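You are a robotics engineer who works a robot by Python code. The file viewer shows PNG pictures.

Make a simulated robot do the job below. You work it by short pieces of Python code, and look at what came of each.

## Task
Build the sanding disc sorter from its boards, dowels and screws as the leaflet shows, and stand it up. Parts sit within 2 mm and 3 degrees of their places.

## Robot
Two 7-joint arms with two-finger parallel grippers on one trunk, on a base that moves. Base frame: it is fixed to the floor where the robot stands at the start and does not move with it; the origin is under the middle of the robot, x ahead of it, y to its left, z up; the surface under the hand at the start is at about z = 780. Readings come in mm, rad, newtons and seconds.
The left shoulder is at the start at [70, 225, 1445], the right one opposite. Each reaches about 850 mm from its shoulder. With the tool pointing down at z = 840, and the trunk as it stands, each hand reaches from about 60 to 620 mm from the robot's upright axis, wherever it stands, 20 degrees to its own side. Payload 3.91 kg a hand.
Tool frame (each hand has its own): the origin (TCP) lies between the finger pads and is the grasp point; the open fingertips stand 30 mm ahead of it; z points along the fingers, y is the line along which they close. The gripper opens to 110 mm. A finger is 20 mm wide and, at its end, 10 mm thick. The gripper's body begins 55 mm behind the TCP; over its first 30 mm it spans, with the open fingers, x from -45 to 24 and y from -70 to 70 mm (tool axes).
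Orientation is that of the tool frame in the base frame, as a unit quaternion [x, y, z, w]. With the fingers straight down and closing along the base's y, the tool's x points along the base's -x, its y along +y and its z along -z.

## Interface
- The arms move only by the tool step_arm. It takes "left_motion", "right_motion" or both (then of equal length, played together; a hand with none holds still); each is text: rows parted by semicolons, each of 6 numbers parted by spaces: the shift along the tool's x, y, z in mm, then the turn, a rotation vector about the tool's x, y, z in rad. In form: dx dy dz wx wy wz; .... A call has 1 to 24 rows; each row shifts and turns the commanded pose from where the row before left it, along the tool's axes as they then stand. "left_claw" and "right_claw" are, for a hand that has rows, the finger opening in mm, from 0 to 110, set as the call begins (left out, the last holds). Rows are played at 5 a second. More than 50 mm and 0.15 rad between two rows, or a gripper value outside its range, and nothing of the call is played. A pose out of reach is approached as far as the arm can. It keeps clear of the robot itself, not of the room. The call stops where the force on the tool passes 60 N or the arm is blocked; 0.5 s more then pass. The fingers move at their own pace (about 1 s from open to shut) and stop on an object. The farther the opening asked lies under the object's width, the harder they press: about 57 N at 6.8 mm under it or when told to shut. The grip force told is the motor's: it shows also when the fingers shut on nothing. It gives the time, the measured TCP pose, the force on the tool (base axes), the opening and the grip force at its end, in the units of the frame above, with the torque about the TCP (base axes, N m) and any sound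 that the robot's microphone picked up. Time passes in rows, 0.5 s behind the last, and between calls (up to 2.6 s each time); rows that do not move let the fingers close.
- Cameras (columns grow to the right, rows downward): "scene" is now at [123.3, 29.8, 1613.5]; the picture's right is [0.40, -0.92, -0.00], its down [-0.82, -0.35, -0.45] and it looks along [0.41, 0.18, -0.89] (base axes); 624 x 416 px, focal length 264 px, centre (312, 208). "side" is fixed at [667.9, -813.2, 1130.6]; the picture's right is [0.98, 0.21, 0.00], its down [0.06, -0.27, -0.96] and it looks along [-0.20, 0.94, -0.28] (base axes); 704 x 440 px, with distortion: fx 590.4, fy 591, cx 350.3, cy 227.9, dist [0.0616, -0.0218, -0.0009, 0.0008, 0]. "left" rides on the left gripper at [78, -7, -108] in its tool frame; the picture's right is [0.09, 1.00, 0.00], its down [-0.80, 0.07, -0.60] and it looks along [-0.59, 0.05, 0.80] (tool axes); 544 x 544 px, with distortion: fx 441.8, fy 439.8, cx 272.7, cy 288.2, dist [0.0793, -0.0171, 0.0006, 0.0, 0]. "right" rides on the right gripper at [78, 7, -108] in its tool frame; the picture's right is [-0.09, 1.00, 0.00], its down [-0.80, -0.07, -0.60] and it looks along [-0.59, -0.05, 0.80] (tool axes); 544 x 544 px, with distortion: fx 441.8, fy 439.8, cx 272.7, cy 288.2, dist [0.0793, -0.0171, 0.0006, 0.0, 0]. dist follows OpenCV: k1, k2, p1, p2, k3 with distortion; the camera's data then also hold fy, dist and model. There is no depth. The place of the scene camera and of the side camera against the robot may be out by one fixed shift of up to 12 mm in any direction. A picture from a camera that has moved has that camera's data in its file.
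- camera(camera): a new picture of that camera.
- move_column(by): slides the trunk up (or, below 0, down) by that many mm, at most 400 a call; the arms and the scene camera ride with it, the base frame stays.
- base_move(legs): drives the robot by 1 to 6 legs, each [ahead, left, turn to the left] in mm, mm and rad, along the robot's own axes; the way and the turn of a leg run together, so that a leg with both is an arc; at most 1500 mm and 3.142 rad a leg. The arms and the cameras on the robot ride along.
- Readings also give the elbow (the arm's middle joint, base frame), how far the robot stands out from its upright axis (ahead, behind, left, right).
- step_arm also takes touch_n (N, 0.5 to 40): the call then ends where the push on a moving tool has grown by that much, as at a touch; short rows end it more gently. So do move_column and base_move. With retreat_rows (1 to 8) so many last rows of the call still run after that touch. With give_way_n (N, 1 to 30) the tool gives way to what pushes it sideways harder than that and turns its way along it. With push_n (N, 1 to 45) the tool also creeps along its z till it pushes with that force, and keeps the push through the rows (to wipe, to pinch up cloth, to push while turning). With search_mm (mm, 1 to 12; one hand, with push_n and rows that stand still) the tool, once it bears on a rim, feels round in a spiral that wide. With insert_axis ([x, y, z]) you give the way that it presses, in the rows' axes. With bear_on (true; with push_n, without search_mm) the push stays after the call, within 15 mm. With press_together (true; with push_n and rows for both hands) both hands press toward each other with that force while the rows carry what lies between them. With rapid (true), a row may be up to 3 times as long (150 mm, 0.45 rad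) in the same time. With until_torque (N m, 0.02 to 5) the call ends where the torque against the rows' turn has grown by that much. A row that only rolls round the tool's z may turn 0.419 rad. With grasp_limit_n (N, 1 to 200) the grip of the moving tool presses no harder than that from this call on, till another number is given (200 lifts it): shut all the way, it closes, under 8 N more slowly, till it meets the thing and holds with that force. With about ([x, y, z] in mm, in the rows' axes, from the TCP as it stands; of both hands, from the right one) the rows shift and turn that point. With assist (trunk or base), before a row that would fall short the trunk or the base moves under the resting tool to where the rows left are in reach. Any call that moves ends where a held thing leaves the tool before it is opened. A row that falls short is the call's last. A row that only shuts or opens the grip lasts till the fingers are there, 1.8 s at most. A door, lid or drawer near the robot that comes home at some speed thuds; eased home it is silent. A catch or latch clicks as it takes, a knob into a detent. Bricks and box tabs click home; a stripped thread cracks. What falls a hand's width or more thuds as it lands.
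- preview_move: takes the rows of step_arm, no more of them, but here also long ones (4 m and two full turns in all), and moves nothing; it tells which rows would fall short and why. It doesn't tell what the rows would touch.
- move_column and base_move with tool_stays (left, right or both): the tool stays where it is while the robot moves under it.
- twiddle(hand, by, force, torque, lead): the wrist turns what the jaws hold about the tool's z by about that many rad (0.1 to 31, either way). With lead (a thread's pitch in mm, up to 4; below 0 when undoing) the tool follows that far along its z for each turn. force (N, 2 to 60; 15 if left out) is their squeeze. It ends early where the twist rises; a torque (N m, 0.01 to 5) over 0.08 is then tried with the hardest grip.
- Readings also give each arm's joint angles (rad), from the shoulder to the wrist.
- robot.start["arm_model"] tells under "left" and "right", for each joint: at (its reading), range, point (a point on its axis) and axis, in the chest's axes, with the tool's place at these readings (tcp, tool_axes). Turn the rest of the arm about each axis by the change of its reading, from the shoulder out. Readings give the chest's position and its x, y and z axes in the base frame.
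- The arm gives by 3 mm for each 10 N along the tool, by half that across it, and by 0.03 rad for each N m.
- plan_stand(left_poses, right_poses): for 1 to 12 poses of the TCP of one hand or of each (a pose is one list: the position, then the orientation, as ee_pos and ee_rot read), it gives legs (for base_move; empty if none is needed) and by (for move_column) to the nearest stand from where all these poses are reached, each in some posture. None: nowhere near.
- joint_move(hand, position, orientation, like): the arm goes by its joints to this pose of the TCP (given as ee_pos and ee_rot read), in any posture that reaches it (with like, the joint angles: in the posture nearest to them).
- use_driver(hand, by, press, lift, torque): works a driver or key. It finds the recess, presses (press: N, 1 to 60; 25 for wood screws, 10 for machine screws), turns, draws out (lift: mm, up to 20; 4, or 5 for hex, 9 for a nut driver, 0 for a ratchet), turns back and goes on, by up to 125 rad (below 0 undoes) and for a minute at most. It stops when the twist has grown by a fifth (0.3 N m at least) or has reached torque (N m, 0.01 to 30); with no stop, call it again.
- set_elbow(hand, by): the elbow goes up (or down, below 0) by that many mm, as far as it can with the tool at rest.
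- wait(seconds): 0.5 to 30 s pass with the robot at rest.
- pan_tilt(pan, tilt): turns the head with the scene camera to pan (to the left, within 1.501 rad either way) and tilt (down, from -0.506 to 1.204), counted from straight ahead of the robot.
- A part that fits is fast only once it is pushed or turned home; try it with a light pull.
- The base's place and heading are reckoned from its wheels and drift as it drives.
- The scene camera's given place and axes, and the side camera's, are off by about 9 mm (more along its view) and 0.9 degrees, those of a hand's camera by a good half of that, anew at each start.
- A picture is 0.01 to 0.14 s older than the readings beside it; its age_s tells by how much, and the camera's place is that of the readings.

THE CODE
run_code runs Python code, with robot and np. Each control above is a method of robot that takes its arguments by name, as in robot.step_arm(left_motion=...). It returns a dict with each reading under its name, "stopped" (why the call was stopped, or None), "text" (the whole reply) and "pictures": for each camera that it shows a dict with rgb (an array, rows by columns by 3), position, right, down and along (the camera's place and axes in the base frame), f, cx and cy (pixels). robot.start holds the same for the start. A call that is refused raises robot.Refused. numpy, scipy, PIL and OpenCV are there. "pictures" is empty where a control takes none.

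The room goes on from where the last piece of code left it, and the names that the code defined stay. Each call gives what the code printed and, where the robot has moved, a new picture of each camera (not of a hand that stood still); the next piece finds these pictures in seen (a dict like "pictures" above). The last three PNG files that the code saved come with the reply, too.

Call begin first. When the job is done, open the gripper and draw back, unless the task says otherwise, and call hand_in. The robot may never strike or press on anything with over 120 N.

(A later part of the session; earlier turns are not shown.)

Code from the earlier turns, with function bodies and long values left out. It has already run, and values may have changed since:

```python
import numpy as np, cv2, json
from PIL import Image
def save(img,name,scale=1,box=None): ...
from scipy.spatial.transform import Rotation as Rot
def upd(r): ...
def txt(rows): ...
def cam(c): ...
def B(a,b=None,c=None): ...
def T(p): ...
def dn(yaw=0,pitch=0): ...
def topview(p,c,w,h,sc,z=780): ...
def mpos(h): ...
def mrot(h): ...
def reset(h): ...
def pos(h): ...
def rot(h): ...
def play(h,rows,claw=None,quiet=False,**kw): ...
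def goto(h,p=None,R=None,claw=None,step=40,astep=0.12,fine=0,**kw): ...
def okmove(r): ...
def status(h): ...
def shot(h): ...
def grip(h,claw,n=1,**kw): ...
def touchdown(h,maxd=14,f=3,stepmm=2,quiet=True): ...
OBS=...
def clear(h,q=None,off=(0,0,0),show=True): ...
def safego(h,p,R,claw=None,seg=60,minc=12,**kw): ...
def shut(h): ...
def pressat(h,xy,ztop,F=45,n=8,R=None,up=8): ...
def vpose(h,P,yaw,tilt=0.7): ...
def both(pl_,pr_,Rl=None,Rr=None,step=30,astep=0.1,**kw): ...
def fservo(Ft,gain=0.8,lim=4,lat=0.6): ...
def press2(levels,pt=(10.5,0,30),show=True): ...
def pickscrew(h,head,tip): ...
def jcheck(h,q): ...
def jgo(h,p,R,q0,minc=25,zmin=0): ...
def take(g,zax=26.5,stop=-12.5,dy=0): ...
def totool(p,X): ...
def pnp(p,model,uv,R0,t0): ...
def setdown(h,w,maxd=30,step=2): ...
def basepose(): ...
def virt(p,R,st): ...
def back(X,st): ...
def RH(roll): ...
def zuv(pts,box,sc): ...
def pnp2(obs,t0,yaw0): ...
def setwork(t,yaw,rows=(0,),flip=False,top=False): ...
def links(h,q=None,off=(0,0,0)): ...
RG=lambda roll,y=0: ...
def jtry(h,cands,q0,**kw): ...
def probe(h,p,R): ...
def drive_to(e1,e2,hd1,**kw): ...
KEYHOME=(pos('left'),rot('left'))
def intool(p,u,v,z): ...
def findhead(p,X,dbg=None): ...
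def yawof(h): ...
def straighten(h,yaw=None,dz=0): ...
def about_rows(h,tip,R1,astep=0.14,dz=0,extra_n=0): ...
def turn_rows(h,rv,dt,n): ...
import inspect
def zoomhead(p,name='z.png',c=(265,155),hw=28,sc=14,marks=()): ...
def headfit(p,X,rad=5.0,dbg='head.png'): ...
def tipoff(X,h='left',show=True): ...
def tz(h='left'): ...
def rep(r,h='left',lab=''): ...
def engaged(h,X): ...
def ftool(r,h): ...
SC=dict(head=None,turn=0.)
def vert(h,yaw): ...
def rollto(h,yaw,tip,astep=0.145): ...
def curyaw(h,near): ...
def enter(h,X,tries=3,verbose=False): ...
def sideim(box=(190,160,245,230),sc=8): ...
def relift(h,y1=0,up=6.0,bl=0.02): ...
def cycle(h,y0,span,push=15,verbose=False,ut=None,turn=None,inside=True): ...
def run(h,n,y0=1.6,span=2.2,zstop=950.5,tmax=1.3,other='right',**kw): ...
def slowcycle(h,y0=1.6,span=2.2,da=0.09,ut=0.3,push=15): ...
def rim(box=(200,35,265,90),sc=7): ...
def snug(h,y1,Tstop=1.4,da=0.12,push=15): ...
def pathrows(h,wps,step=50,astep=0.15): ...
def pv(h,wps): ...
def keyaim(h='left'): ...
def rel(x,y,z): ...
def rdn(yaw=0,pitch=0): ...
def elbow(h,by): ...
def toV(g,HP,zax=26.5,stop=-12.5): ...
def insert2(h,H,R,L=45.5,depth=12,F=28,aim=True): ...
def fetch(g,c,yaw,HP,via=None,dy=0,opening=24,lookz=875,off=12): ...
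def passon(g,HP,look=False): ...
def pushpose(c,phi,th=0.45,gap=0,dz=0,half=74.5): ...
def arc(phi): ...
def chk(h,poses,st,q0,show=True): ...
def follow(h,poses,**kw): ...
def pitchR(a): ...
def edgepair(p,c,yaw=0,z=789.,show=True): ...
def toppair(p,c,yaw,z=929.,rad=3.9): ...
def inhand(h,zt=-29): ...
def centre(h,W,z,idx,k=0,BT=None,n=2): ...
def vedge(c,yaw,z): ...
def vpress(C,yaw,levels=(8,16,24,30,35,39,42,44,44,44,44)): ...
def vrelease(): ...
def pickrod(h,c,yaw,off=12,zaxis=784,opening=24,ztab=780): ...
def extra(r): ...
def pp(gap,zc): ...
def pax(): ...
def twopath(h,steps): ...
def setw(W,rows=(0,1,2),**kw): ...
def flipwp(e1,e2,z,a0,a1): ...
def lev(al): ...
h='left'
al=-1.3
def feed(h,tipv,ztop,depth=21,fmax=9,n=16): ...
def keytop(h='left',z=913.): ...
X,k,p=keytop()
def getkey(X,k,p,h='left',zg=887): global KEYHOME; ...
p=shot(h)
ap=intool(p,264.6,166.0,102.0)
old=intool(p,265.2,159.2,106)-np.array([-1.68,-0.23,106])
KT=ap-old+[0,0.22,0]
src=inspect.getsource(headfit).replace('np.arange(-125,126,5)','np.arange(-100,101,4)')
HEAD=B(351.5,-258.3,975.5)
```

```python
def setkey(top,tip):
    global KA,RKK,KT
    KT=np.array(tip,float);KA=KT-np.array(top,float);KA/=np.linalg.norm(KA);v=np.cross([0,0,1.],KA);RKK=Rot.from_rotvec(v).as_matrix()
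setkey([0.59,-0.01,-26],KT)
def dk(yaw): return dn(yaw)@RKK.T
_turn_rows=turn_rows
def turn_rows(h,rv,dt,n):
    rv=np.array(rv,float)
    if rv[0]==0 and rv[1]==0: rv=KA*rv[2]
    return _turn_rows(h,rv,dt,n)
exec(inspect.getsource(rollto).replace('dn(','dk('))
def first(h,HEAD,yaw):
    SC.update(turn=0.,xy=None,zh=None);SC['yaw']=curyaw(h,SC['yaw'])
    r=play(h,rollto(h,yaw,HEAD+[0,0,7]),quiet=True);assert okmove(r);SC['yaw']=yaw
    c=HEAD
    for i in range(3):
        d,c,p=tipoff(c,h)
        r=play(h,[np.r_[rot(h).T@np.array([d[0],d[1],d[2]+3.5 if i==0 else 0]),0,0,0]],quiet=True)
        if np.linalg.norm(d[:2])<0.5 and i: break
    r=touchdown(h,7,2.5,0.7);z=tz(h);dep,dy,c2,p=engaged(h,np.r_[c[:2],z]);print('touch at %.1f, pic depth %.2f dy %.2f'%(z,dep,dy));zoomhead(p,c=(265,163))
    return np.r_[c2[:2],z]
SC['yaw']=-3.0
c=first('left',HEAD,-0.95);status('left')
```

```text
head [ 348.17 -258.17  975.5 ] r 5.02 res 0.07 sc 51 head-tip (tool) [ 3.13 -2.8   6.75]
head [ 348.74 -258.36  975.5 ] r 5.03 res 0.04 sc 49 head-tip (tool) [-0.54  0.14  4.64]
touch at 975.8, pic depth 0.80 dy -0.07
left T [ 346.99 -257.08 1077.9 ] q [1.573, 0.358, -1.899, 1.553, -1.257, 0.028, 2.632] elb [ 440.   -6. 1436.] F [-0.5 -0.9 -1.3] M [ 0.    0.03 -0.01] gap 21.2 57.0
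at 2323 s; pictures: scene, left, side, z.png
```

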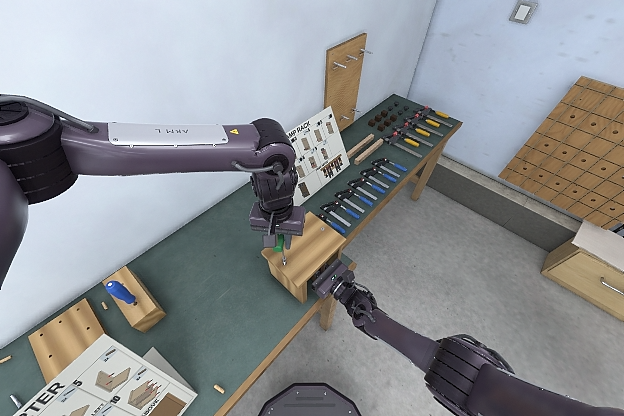

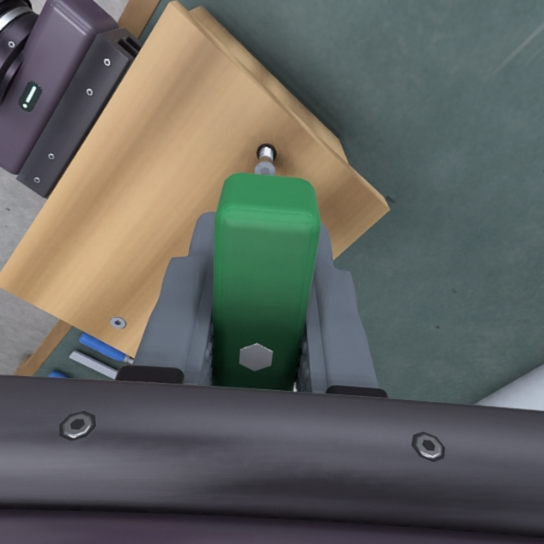

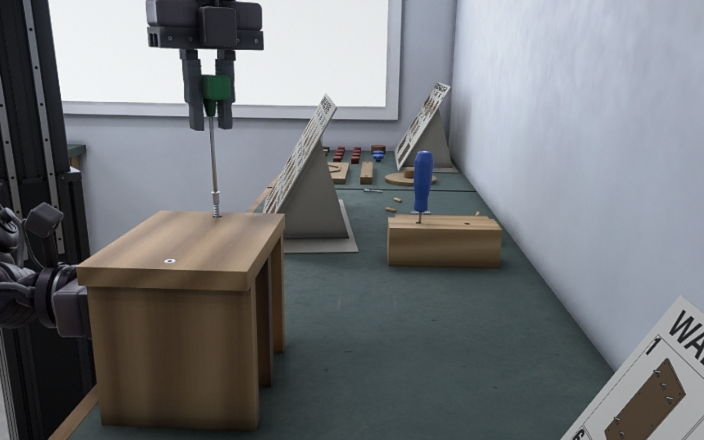

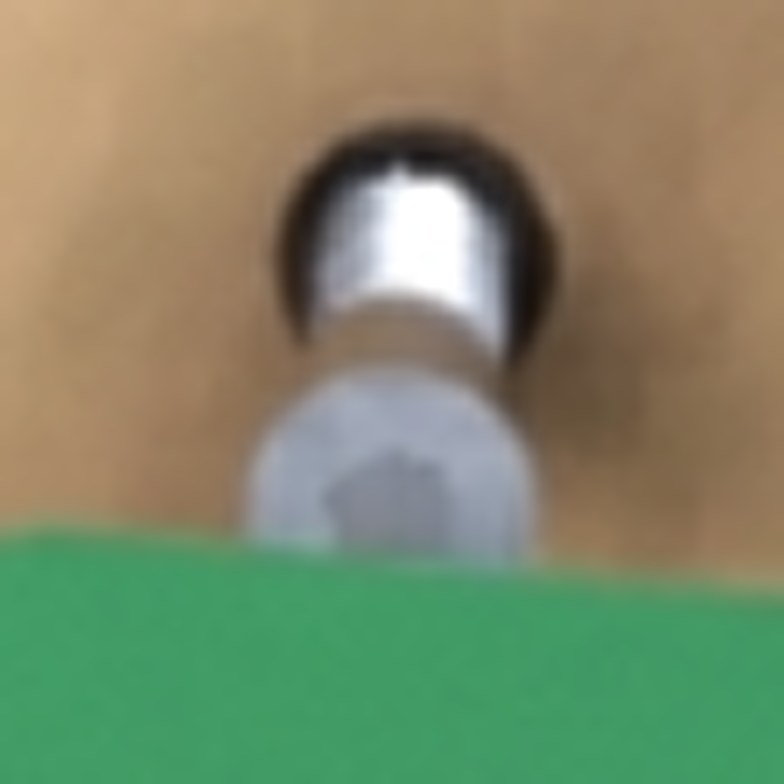

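```python
h='left'
def seek(h,c):
    for i in range(6):
        r=play(h,([[0]*6]*3 if i==0 else [])+turn_rows(h,[0,0,0.22],[0,0,0],4),push_n=9,quiet=True)
        dep,dy,c2,p=engaged(h,c);rep(r,h,'depth %.2f dy %.2f'%(dep,dy))
        if dep>2.0: return True
    zoomhead(p,c=(265,163));return False
assert seek(h,c)
SC['yaw']=curyaw(h,SC['yaw']);print(SC['yaw'])
Y1=-5.05
n=int(np.ceil((SC['yaw']-Y1)/0.145))
r=play(h,turn_rows(h,[0,0,SC['yaw']-Y1],[0,0,0],n),push_n=18,quiet=True);rep(r,h);SC['yaw']=curyaw(h,Y1)
print(engaged(h,c+[0,0,-2])[:2]);status('left');status('right')
Image.fromarray(sideim((195,165,245,230),10)).save('d.png')
```

```text
depth 0.66 dy -0.06 t 2324.8 tip [ 347.  -259.1  975.8] F [-0.7  0.7 -8.6] M [-0.06 -0.07 -0.02] j7 2.43 []
depth 1.97 dy -0.09 t 2326.3 tip [ 347.1 -259.1  974.3] F [ 0.7 -0.1 -5.4] M [ 0.03 -0.02 -0.01] j7 2.21 []
depth 2.85 dy -0.10 t 2327.4 tip [ 347.  -259.3  973.3] F [-0.4 -0.3 -8.5] M [ 0.05 -0.03 -0.02] j7 2.02 []
-1.5998303587396585
 t 2332.8 tip [ 347.8 -260.8  971.6] F [  1.1   0.2 -18.2] M [ 0.05 -0.01 -0.2 ] j7 -1.15 []
(np.float64(2.913152627366898), np.float64(-0.09640321439097876))
left T [ 347.66 -260.34 1073.7 ] q [1.955, 0.14, -2.471, 1.686, -0.663, 0.274, -1.152] elb [ 396.  -43. 1541.] F [-0.4 -0.3 18.2] M [-0.01 -0.04  0.2 ] gap 21.2 56.8
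right T [ 325.19 -335.44  881.63] q [0.347, 0.042, -0.965, 0.424, 0.246, 0.963, -2.637] elb [ -65. -246. 1164.] F [ 0.6 -5.2  1.2] M [0.04 0.85 0.01] gap 17.8 57.2
at 2333 s; pictures: scene, left, side, d.png
```

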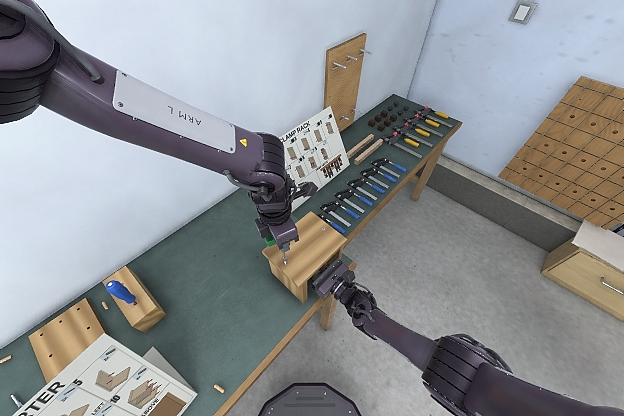

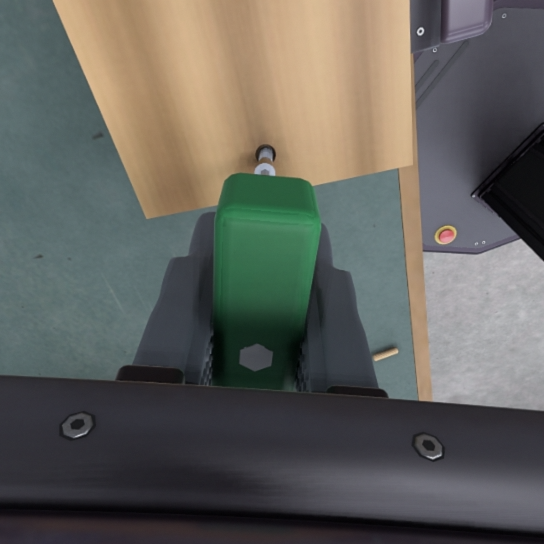

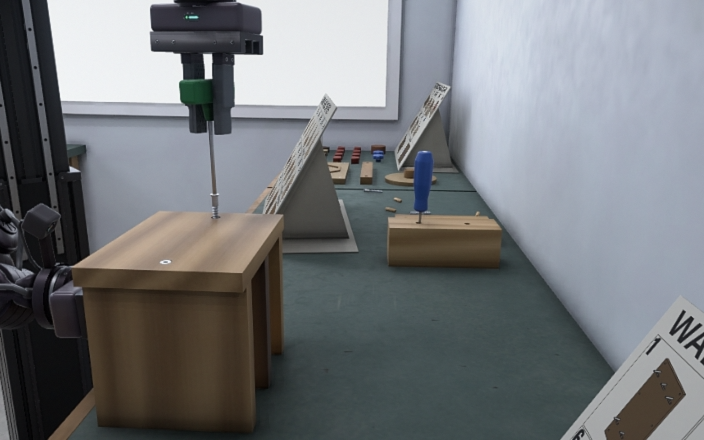

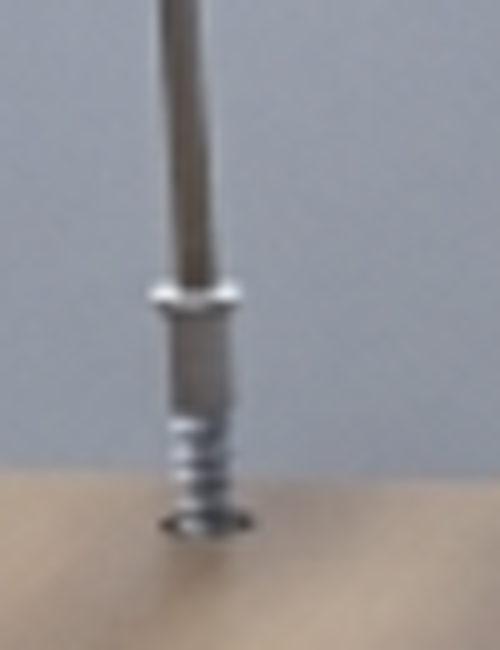

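```python
r=upd(robot.wait(seconds=0.5));print(T(mpos('right')),T(mrot('right')[:,2]).round(3),T(mrot('right')[:,0]).round(3),r['trunk travel left (down, up)'],r['robot x, y, heading'],r['chest position'],r['chest axes'],T(r['right_mean force']))
save(cam('right')['rgb'],'r.png')
```

```text
[ 321.63 -339.34  883.3 ] [ 1.   -0.01  0.04] [-0.04  0.    1.  ] [-937.0, 3.0] [-38.4, 31.6, -0.65] [-34.3, 30.0, 1441.9] [[0.7981, -0.6025, -0.0031], [0.6025, 0.7981, 0.0011], [0.0018, -0.0028, 1.0]] [-1.78 -4.68 -0.57]
at 2333 s; pictures: scene, side, r.png
```

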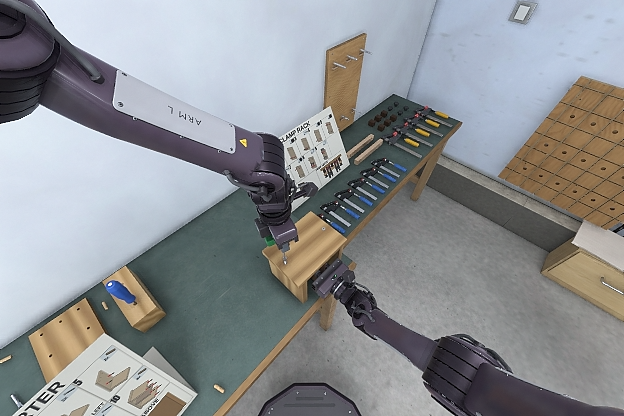

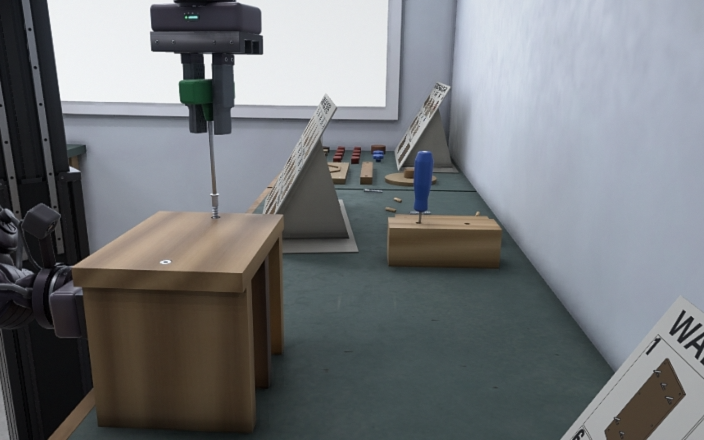

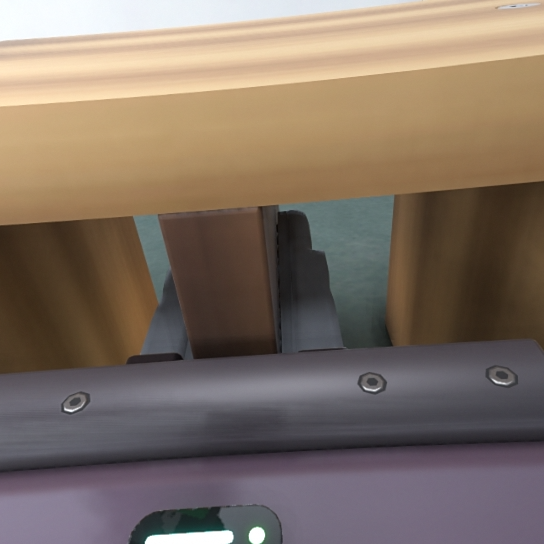

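```python
import inspect
r=robot.wait(seconds=0.5);upd(r)
status('left');status('right')
for c in ['side','left','scene']:
    p=shot(c) if c in('left','right') else cam(c)
    save(p['rgb'] if isinstance(p,dict) else p, c+'.png') if False else None
```

```text
left T [ 347.66 -260.34 1073.7 ] q [1.955, 0.14, -2.473, 1.686, -0.661, 0.272, -1.154] elb [ 396.  -43. 1541.] F [ 0.1 -0.5 18.7] M [-0.07 -0.04  0.22] gap 21.2 56.8
right T [ 325.19 -335.44  881.63] q [0.346, 0.044, -0.967, 0.429, 0.246, 0.958, -2.635] elb [ -65. -245. 1164.] F [-0.1 -5.  -1.7] M [-0.05 -0.74 -0.42] gap 17.8 56.7
at 2334 s; pictures: scene, side
```

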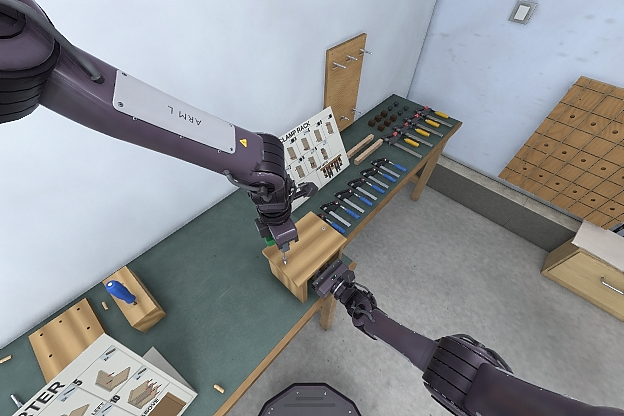

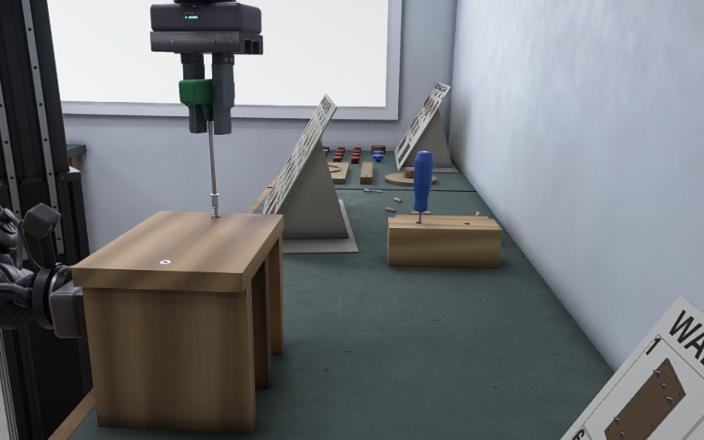

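```python
for i in range(3):
    r=upd(robot.wait(seconds=1.0))
    print(T(mpos('right')).round(2), (T(mrot('right')[:,2])).round(3),(T(mrot('right')[:,1])).round(3), np.round(r['right_force'],1) if 'right_force' in r else [k for k in r.keys()], )
print(T(pos('right')), T(rot('right')[:,2]))
print([k for k in r.keys()])
```

```text
[ 321.68 -339.65  883.3 ] [ 1.   -0.01  0.04] [-0.01 -1.    0.  ] ['stopped', 'text', 't', 'left_ee_pos', 'left_ee_rot', 'left_contact_force', 'left_mean force', 'left_moment', 'left_finger_gap', 'left_finger_force', 'left_joint angles', 'left_elbow', 'right_ee_pos', 'right_ee_rot', 'right_contact_force', 'right_mean force', 'right_moment', 'right_finger_gap', 'right_finger_force', 'right_joint angles', 'right_elbow', 'trunk travel left (down, up)', 'robot x, y, heading', 'stands out', 'chest position', 'chest axes', 'head pan, tilt', 'stops so far', 'pictures']
[ 321.66 -339.75  883.4 ] [ 1.   -0.01  0.04] [-0.01 -1.    0.  ] ['stopped', 'text', 't', 'left_ee_pos', 'left_ee_rot', 'left_contact_force', 'left_mean force', 'left_moment', 'left_finger_gap', 'left_finger_force', 'left_joint angles', 'left_elbow', 'right_ee_pos', 'right_ee_rot', 'right_contact_force', 'right_mean force', 'right_moment', 'right_finger_gap', 'right_finger_force', 'right_joint angles', 'right_elbow', 'trunk travel left (down, up)', 'robot x, y, heading', 'stands out', 'chest position', 'chest axes', 'head pan, tilt', 'stops so far', 'pictures']
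[ 321.65 -339.85  883.4 ] [ 1.   -0.01  0.04] [-0.01 -1.    0.  ] ['stopped', 'text', 't', 'left_ee_pos', 'left_ee_rot', 'left_contact_force', 'left_mean force', 'left_moment', 'left_finger_gap', 'left_finger_force', 'left_joint angles', 'left_elbow', 'right_ee_pos', 'right_ee_rot', 'right_contact_force', 'right_mean force', 'right_moment', 'right_finger_gap', 'right_finger_force', 'right_joint angles', 'right_elbow', 'trunk travel left (down, up)', 'robot x, y, heading', 'stands out', 'chest position', 'chest axes', 'head pan, tilt', 'stops so far', 'pictures']
[ 325.19 -335.44  881.63] [ 1.   -0.01  0.01]
['stopped', 'text', 't', 'left_ee_pos', 'left_ee_rot', 'left_contact_force', 'left_mean force', 'left_moment', 'left_finger_gap', 'left_finger_force', 'left_joint angles', 'left_elbow', 'right_ee_pos', 'right_ee_rot', 'right_contact_force', 'right_mean force', 'right_moment', 'right_finger_gap', 'right_finger_force', 'right_joint angles', 'right_elbow', 'trunk travel left (down, up)', 'robot x, y, heading', 'stands out', 'chest position', 'chest axes', 'head pan, tilt', 'stops so far', 'pictures']
at 2337 s; pictures: scene, side
```

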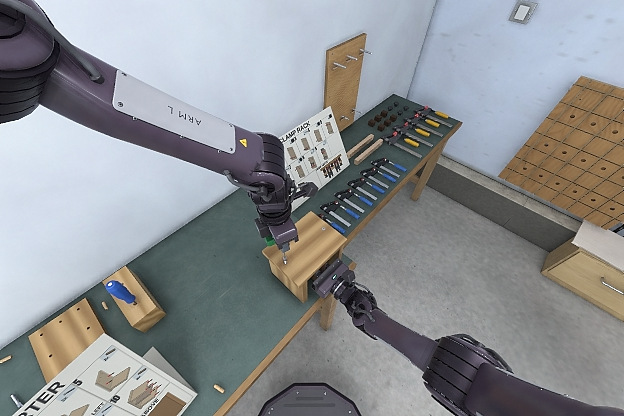

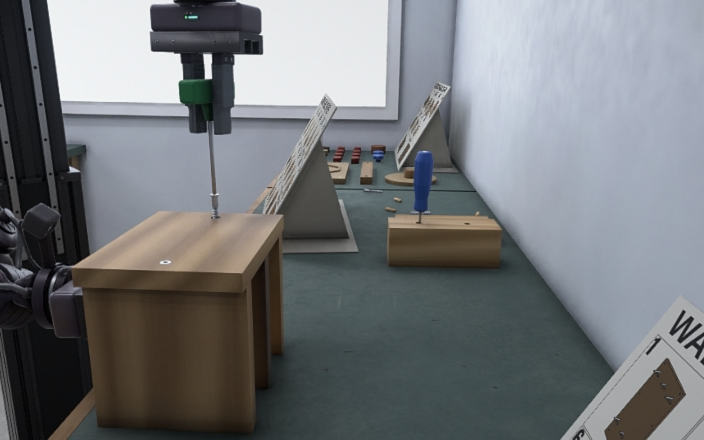

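```python
h='left'
relift(h,0,up=8);print(tz(h))
for i in range(2):
    r=upd(robot.wait(seconds=1.0));print(T(mpos('right')).round(2),T(np.array(r['right_mean force'])).round(1),T(np.array(r['right_moment'])).round(2))
reset('right')
r=play('right',[[0]*6]*4,claw=26)
print(T(mpos('right')).round(2), (T(mrot('right')[:,2])).round(3),(T(mrot('right')[:,1])).round(3));status('right')
for i in range(2):
    r=upd(robot.wait(seconds=1.0));print(T(mpos('right')).round(2),T(np.array(r['right_mean force'])).round(1),T(np.array(r['right_moment'])).round(2))
```

```text
980.741041370461
[ 321.93 -335.74  883.1 ] [-0.4 -0.4 -1.7] [-0.04 -0.74  0.  ]
[ 321.73 -335.7   883.  ] [-0.2 -0.2 -3.7] [-0.06 -0.57  0.01]
[ 323.64 -335.21  882.3 ] [ 1.   -0.01  0.03] [-0.01 -1.   -0.  ]
right T [ 322.68 -335.46  882.65] q [0.347, 0.044, -0.99, 0.431, 0.264, 0.953, -2.616] elb [ -65. -245. 1164.] F [ 0.  -0.4  0.2] M [-0.01  0.03  0.03] gap 25.8 0.1
[ 323.18 -335.54  881.8 ] [-0.1 -0.2  0. ] [-0.01 -0.03  0.02]
[ 323.18 -335.54  881.9 ] [-0.2  0.  -0.1] [ 0.01 -0.01  0.05]
at 2344 s; pictures: scene, right, left, side
```

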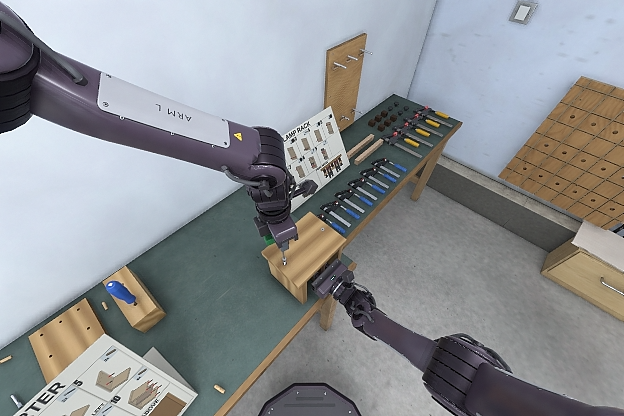

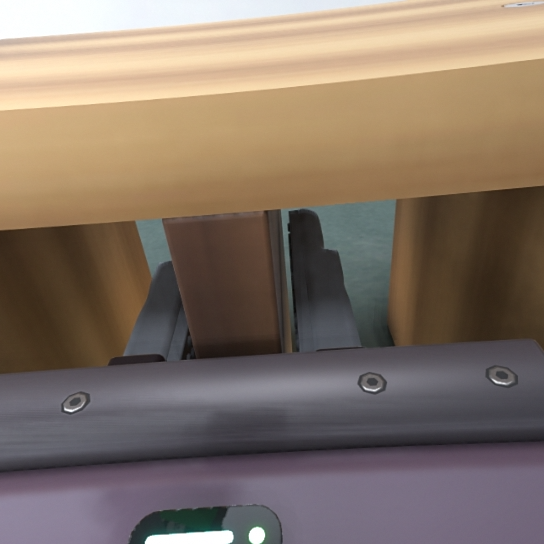

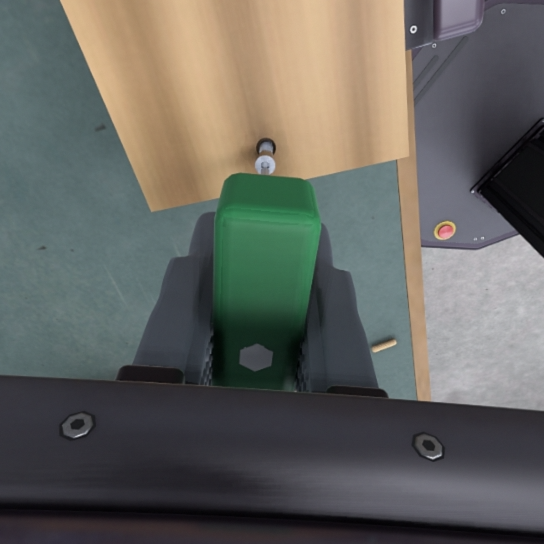

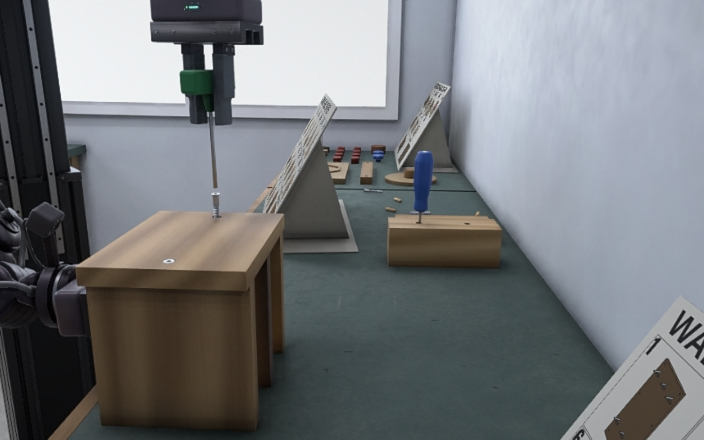

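```python
reset('right')
r=play('right',[[0]*6]*6,claw=0)
for i in range(2):
    r=upd(robot.wait(seconds=1.0));print(T(mpos('right')).round(2),T(np.array(r['right_mean force'])).round(1),T(np.array(r['right_moment'])).round(2))
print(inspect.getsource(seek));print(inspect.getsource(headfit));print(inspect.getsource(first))
p=shot('left')
X=B(350,-256.8,974.5)
d,c,p=tipoff(X)
```

```text
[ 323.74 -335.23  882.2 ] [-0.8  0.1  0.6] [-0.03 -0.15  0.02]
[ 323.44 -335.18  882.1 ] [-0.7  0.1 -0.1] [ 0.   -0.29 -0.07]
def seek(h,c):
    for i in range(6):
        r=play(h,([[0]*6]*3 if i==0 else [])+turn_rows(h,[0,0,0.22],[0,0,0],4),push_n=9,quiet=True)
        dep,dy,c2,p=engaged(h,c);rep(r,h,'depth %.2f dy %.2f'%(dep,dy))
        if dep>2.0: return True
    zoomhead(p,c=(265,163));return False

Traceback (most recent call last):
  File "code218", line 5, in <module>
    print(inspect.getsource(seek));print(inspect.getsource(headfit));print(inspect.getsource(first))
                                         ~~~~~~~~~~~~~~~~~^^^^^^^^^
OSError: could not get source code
at 2349 s; pictures: scene, right, side
```

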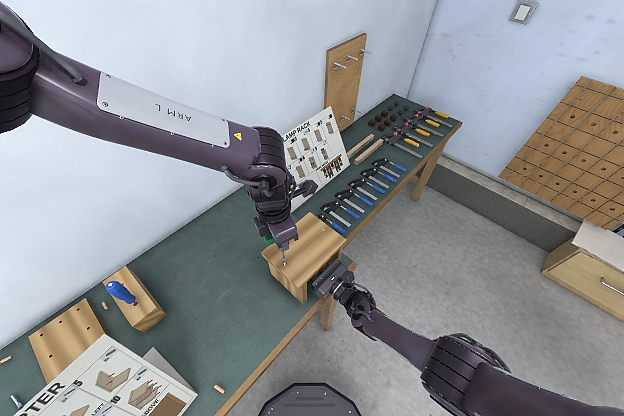

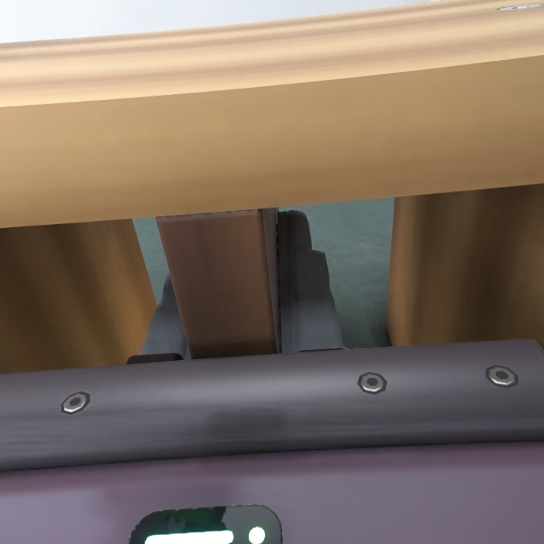

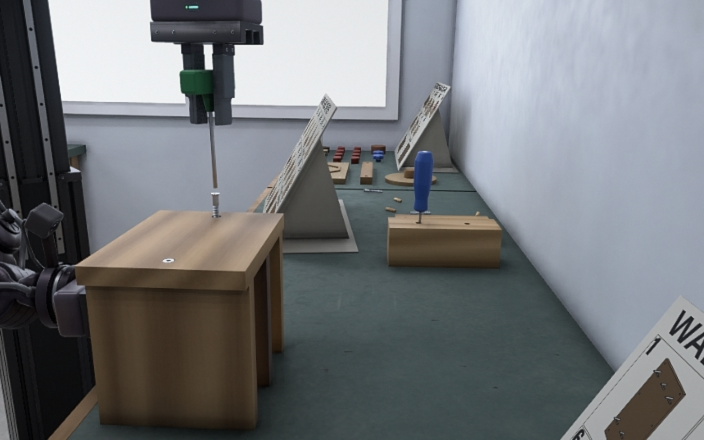

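```python
reset('right')
r=play('right',[[0]*6]*6,claw=16.3)
for i in range(3):
    r=upd(robot.wait(seconds=1.5));print(T(mpos('right')).round(2),T(np.array(r['right_mean force'])).round(1),T(np.array(r['right_moment'])).round(2),r['right_finger_gap'],r['right_finger_force'])
X=B(350,-256.8,974.5)
d,c,p=tipoff(X)
```

```text
[ 323.5  -335.39  881.9 ] [-3.   1.9  0.2] [-0.03 -0.27  0.05] 18.0 12.7
[ 323.7  -335.42  881.8 ] [-3.   2.   0.8] [-0.06  0.18 -0.04] 18.0 12.4
[ 323.8  -335.44  881.7 ] [-2.9  1.9  1.6] [-0.02  0.26 -0.03] 18.0 12.3
head [ 347.03 -256.79  974.5 ] r 5.00 res 0.02 sc 68 head-tip (tool) [-0.11  0.72  6.99]
at 2355 s; pictures: scene, side, z.png
```

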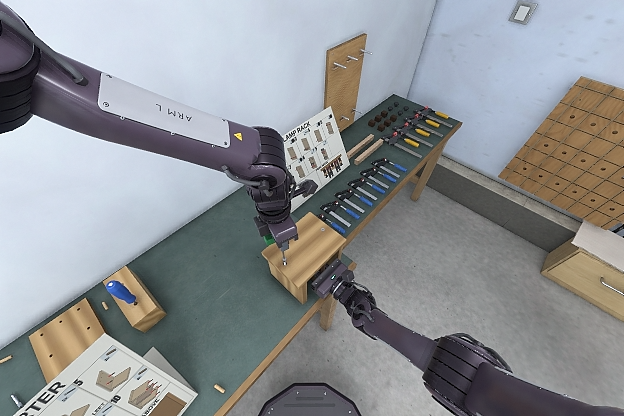

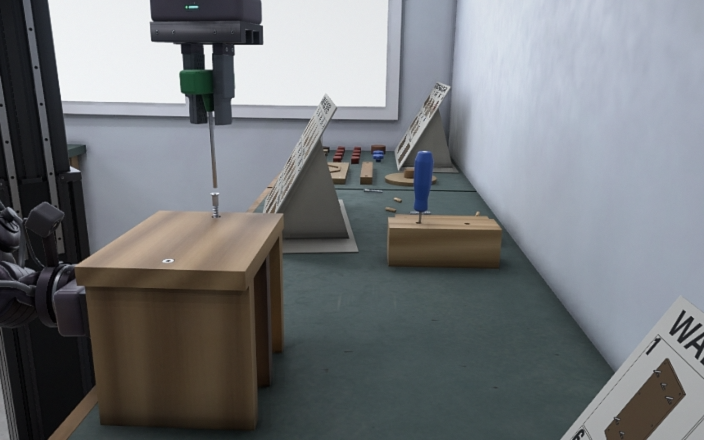

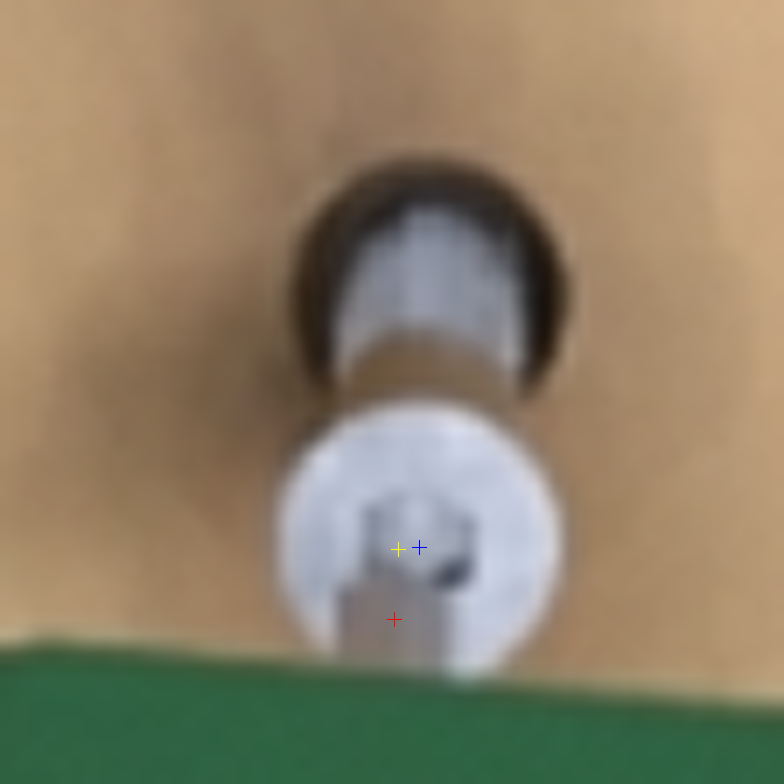

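```python
h='left'
SC['zh']=974.5;SC['xy']=c[:2].copy()
r=cycle(h,-0.95,4.1,inside=False,verbose=True)
status('right');print(T(mpos('right')))
r=run(h,3,y0=-0.95,span=4.1);print(T(mpos('right')))
```

```text
lifted: tip-zh 14.3 pic [-15.84   0.27]
   off [-1.81 -0.38  2.42] r 5.00
   off [-0.9  -0.18  2.46] r 5.02
   off [ 0.06 -0.    2.74] r 4.99
   depth 3.09 dy -0.08
k 4 turned 4.20 (4.2) t 2373.1 tip [ 347.7 -256.6  970.1] F [ -2.1   1.4 -14.4] M [-0.09 -0.25 -0.27] j7 -1.16 []
right T [ 323.34 -335.16  882.  ] q [0.349, 0.044, -0.977, 0.431, 0.243, 0.951, -2.635] elb [ -66. -247. 1166.] F [-0.2 -1.7  0.7] M [-0.02 -0.25 -0.11] gap 17.7 12.4
[ 323.6  -335.41  883.  ]
k 4 turned 4.20 (8.4) t 2390.4 tip [ 346.6 -258.3  966.3] F [ -0.8   0.7 -14.6] M [-0.07 -0.18 -0.34] j7 -1.16 []
k 4 turned 4.19 (12.6) t 2408.1 tip [ 347.7 -257.7  965.7] F [ -1.3   0.9 -13.7] M [-0.08 -0.23 -0.42] j7 -1.16 []
k 4 turned 4.19 (16.8) t 2424.9 tip [ 346.1 -258.4  962.9] F [ -1.8   2.1 -14.8] M [-0.11 -0.09 -0.48] j7 -1.15 []
zh 966.8 real 176 s
right T [ 323.34 -335.16  882.  ] q [0.358, 0.033, -1.007, 0.405, 0.297, 0.955, -2.581] elb [ -62. -245. 1167.] F [ 2.2 -0.8  0.9] M [-0.01  0.    0.06] gap 17.9 12.8
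[ 323.26 -335.65  882.4 ]
at 2425 s; pictures: scene, left, side
```

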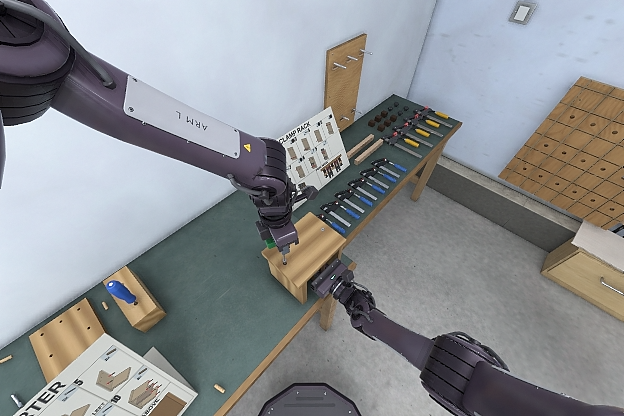

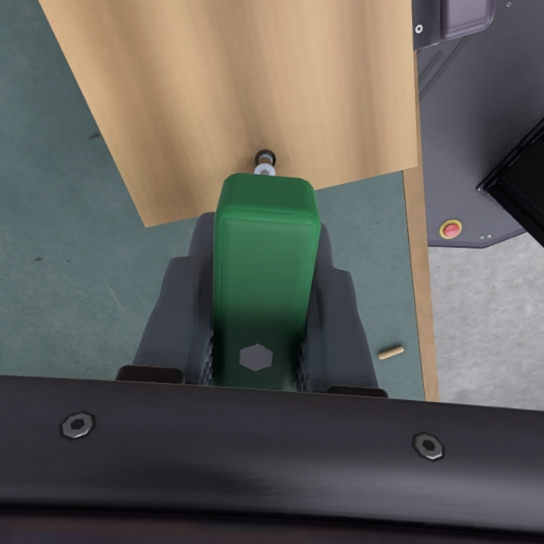

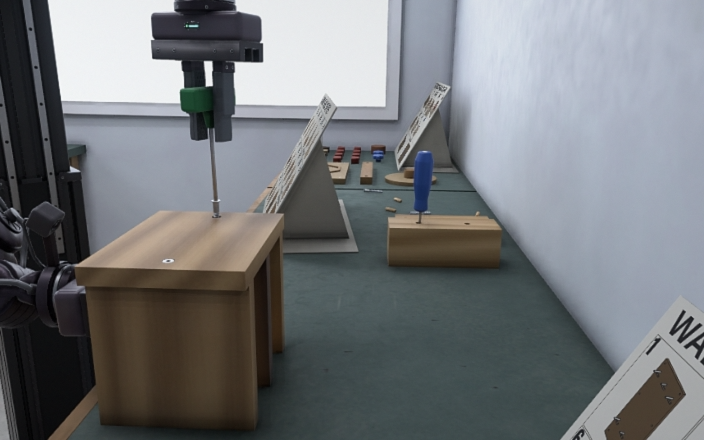

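```python
r=run(h,4,y0=-0.95,span=4.1);print(T(mpos('right')))
```

```text
k 4 turned 4.18 (21.0) t 2442.3 tip [ 347.8 -257.1  960.5] F [ -2.2   0.8 -14.8] M [-0.09 -0.24 -0.56] j7 -1.18 []
k 4 turned 4.19 (25.1) t 2459.0 tip [ 348.2 -257.4  959.3] F [ -3.3   1.9 -13.8] M [-0.18 -0.29 -0.59] j7 -1.18 []
k 4 turned 4.19 (29.3) t 2476.8 tip [ 347.3 -258.   957.5] F [ -0.   -1.3 -14. ] M [ 0.11 -0.05 -0.68] j7 -1.17 []
k 4 turned 4.19 (33.5) t 2496.3 tip [ 347.8 -256.8  955.9] F [ -1.3  -0.1 -14.1] M [ 0.02 -0.17 -0.74] j7 -1.25 []
zh 958.8 real 262 s
right T [ 323.34 -335.16  882.  ] q [0.367, 0.012, -1.005, 0.363, 0.307, 0.972, -2.574] elb [ -55. -241. 1168.] F [ 0.9 -1.   0.2] M [ 0.   -0.05 -0.22] gap 17.7 12.5
[ 323.24 -335.75  882.2 ]
at 2496 s; pictures: scene, left, side
```

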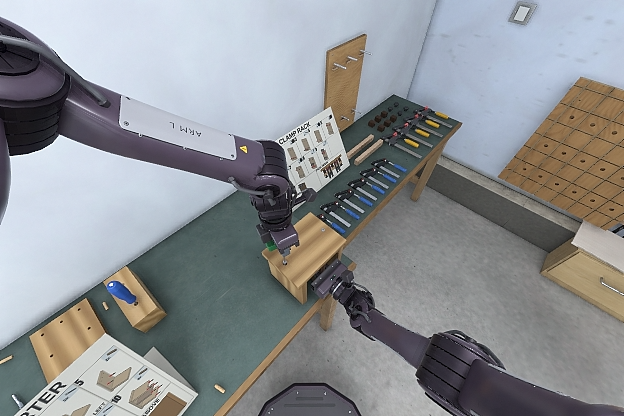

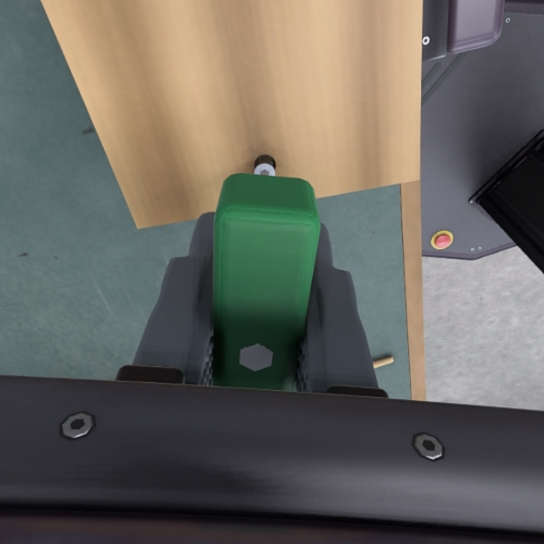

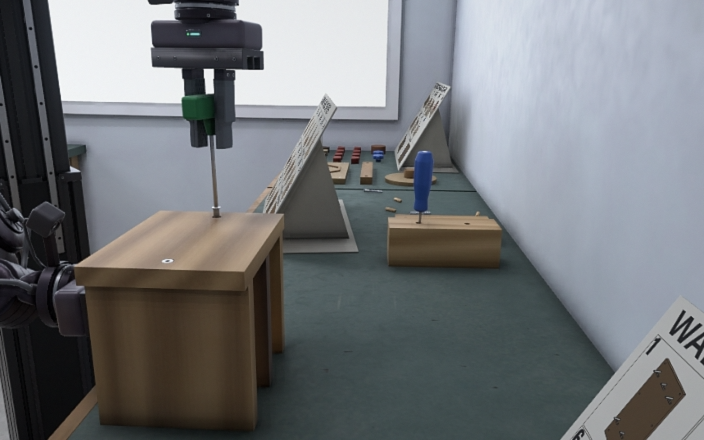

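```python
reset('right');r=play('right',[[0]*6]*4,claw=14.5)
r=run(h,4,y0=-0.95,span=4.1,zstop=951.5);print(T(mpos('right')))
```

```text
k 4 turned 4.19 (37.7) t 2515.5 tip [ 347.  -259.5  954. ] F [ -0.8  -0.8 -16.2] M [ 0.06 -0.09 -0.79] j7 -1.15 []
k 4 turned 4.19 (41.9) t 2532.9 tip [ 347.3 -258.6  950.4] F [  0.4  -1.3 -14.1] M [ 0.14 -0.05 -0.8 ] j7 -1.22 []
k 4 turned 4.18 (46.1) t 2549.9 tip [ 347.9 -258.2  949.9] F [ -0.8   0.6 -12.8] M [-0.04 -0.17 -0.91] j7 -1.21 []
k 4 turned 4.19 (50.3) t 2567.5 tip [ 348.5 -258.1  947.3] F [ -0.2  -0.4 -11.7] M [ 0.01 -0.02 -0.98] j7 -1.24 []
zh 951.0 real 267 s
right T [ 323.18 -335.79  882.25] q [0.365, 0.01, -1.011, 0.361, 0.328, 0.969, -2.559] elb [ -50. -241. 1168.] F [-1.7 -0.4 -0.5] M [-0.06 -0.43 -0.83] gap 17.7 28.2
[ 322.62 -335.85  882.4 ]
at 2567 s; pictures: scene, left, side
```

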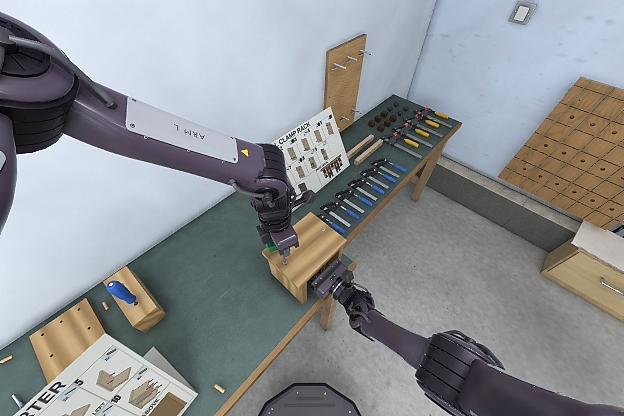

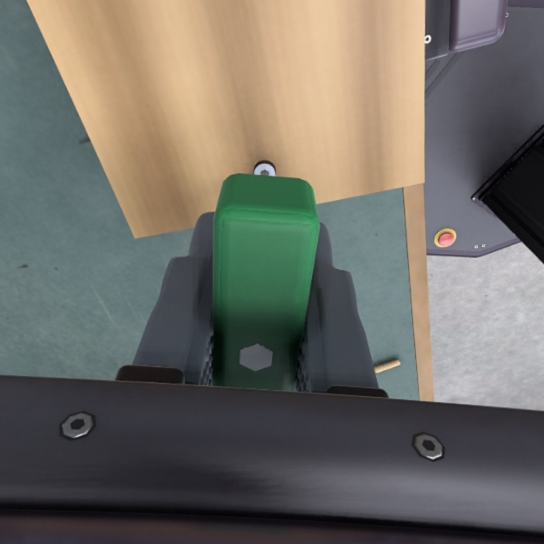

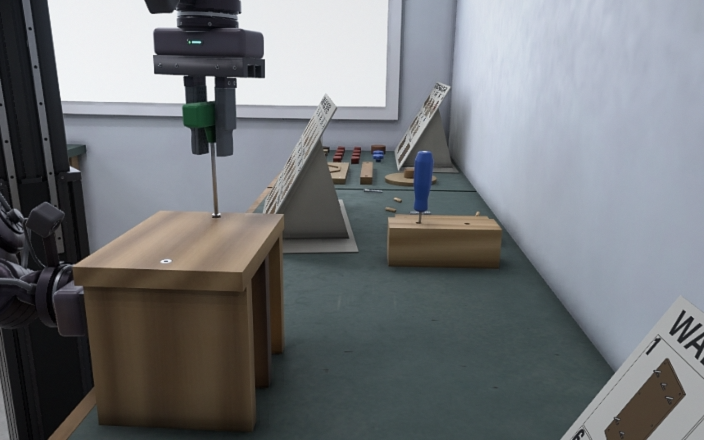

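```python
reset('right');r=play('right',[[0]*6]*4,claw=0)
r=slowcycle(h,y0=-0.95,span=4.1,da=0.1,ut=0.4);print(extra(r),SC)
p=shot(h);zoomhead(p,c=(265,163))
```

```text
k 4 turned 0.20 (50.5) t 2580.8 tip [ 347.3 -258.2  948.8] F [  1.2   1.1 -12.8] M [-0.28  0.1  -0.88] j7 2.45 []
   slow turned 3.99 (54.5) t 2589.9 tip [ 347.1 -261.   945.6] F [  0.6  -2.2 -15.6] M [ 0.3   0.03 -1.05] j7 -1.23 []
[] {'head': None, 'turn': np.float64(54.47298250545422), 'yaw': np.float64(-5.04903565585367), 'zh': np.float64(948.9397594515812), 'xy': array([ 384.43, -197.66])}
at 2590 s; pictures: scene, side, z.png
```

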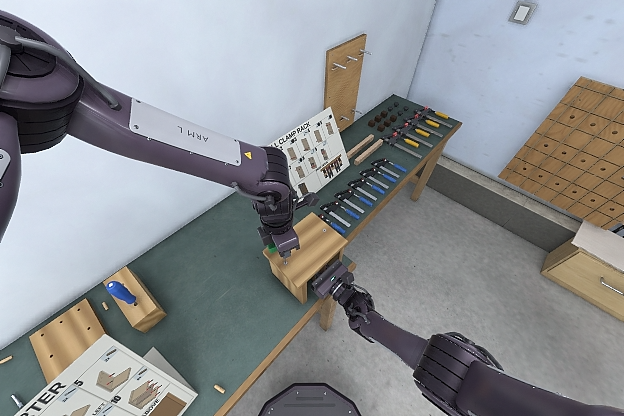

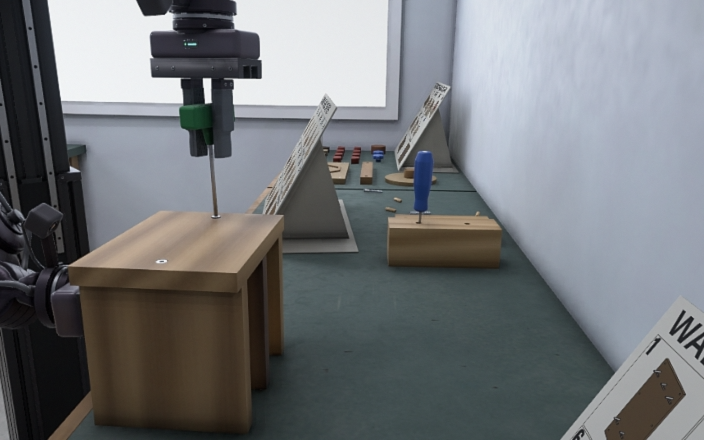

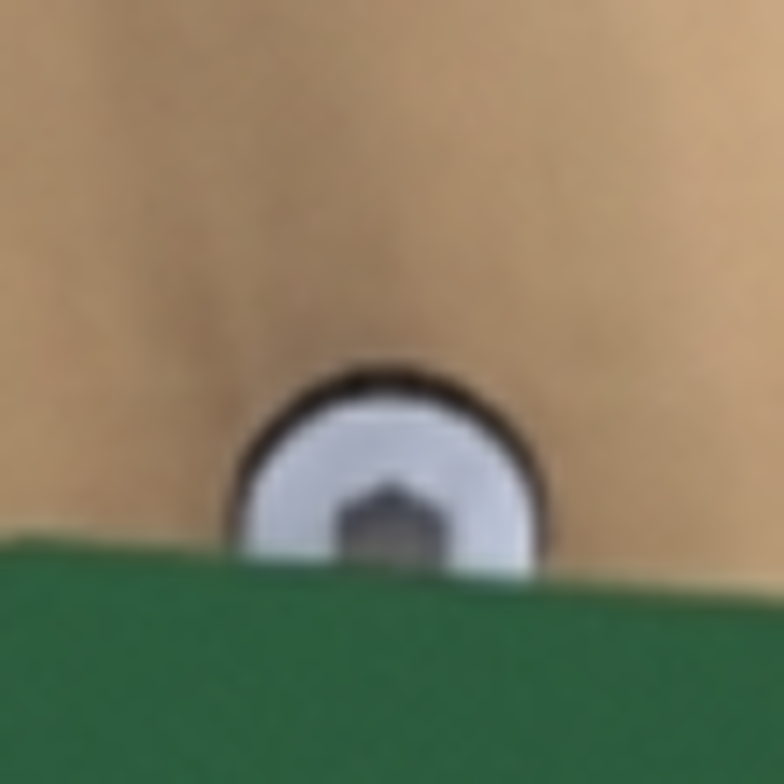

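```python
r=cycle(h,-0.95,4.1,turn=0.05)
done=snug(h,-5.05,Tstop=1.4,da=0.14);print(done,SC['turn'],tz(h))
p=shot(h);zoomhead(p,c=(265,163))
```

```text
k 4 turned 0.05 (54.5) t 2601.5 tip [ 347.3 -258.4  945.1] F [  1.1   0.1 -11.8] M [-0.06  0.01 -1.01] j7 2.59 []
[(np.float64(-1.05), np.float64(1.07), 21.3), (np.float64(-1.19), np.float64(1.03), 21.3), (np.float64(-1.33), np.float64(1.0), 21.3), (np.float64(-1.46), np.float64(1.07), 21.3), (np.float64(-1.6), np.float64(1.06), 21.3), (np.float64(-1.75), np.float64(1.09), 21.3), (np.float64(-1.89), np.float64(1.09), 21.3), (np.float64(-2.03), np.float64(1.11), 21.3), (np.float64(-2.16), np.float64(1.08), 21.3), (np.float64(-2.3), np.float64(1.09), 21.3), (np.float64(-2.45), np.float64(1.11), 21.3), (np.float64(-2.59), np.float64(1.07), 21.3), (np.float64(-2.73), np.float64(1.06), 21.3), (np.float64(-2.86), np.float64(1.09), 21.3), (np.float64(-3.0), np.float64(1.08), 21.3), (np.float64(-3.15), np.float64(1.08), 21.3), (np.float64(-3.29), np.float64(1.09), 21.3), (np.float64(-3.43), np.float64(1.06), 21.3), (np.float64(-3.57), np.float64(1.07), 21.3), (np.float64(-3.7), np.float64(1.1), 21.3), (np.float64(-3.84), np.float64(1.39), 21.3), (np.float64(-3.96), np.float64(1.76), 21.2)]
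True 57.603100636892364 944.0539437510062
at 2619 s; pictures: scene, left, side, z.png
```

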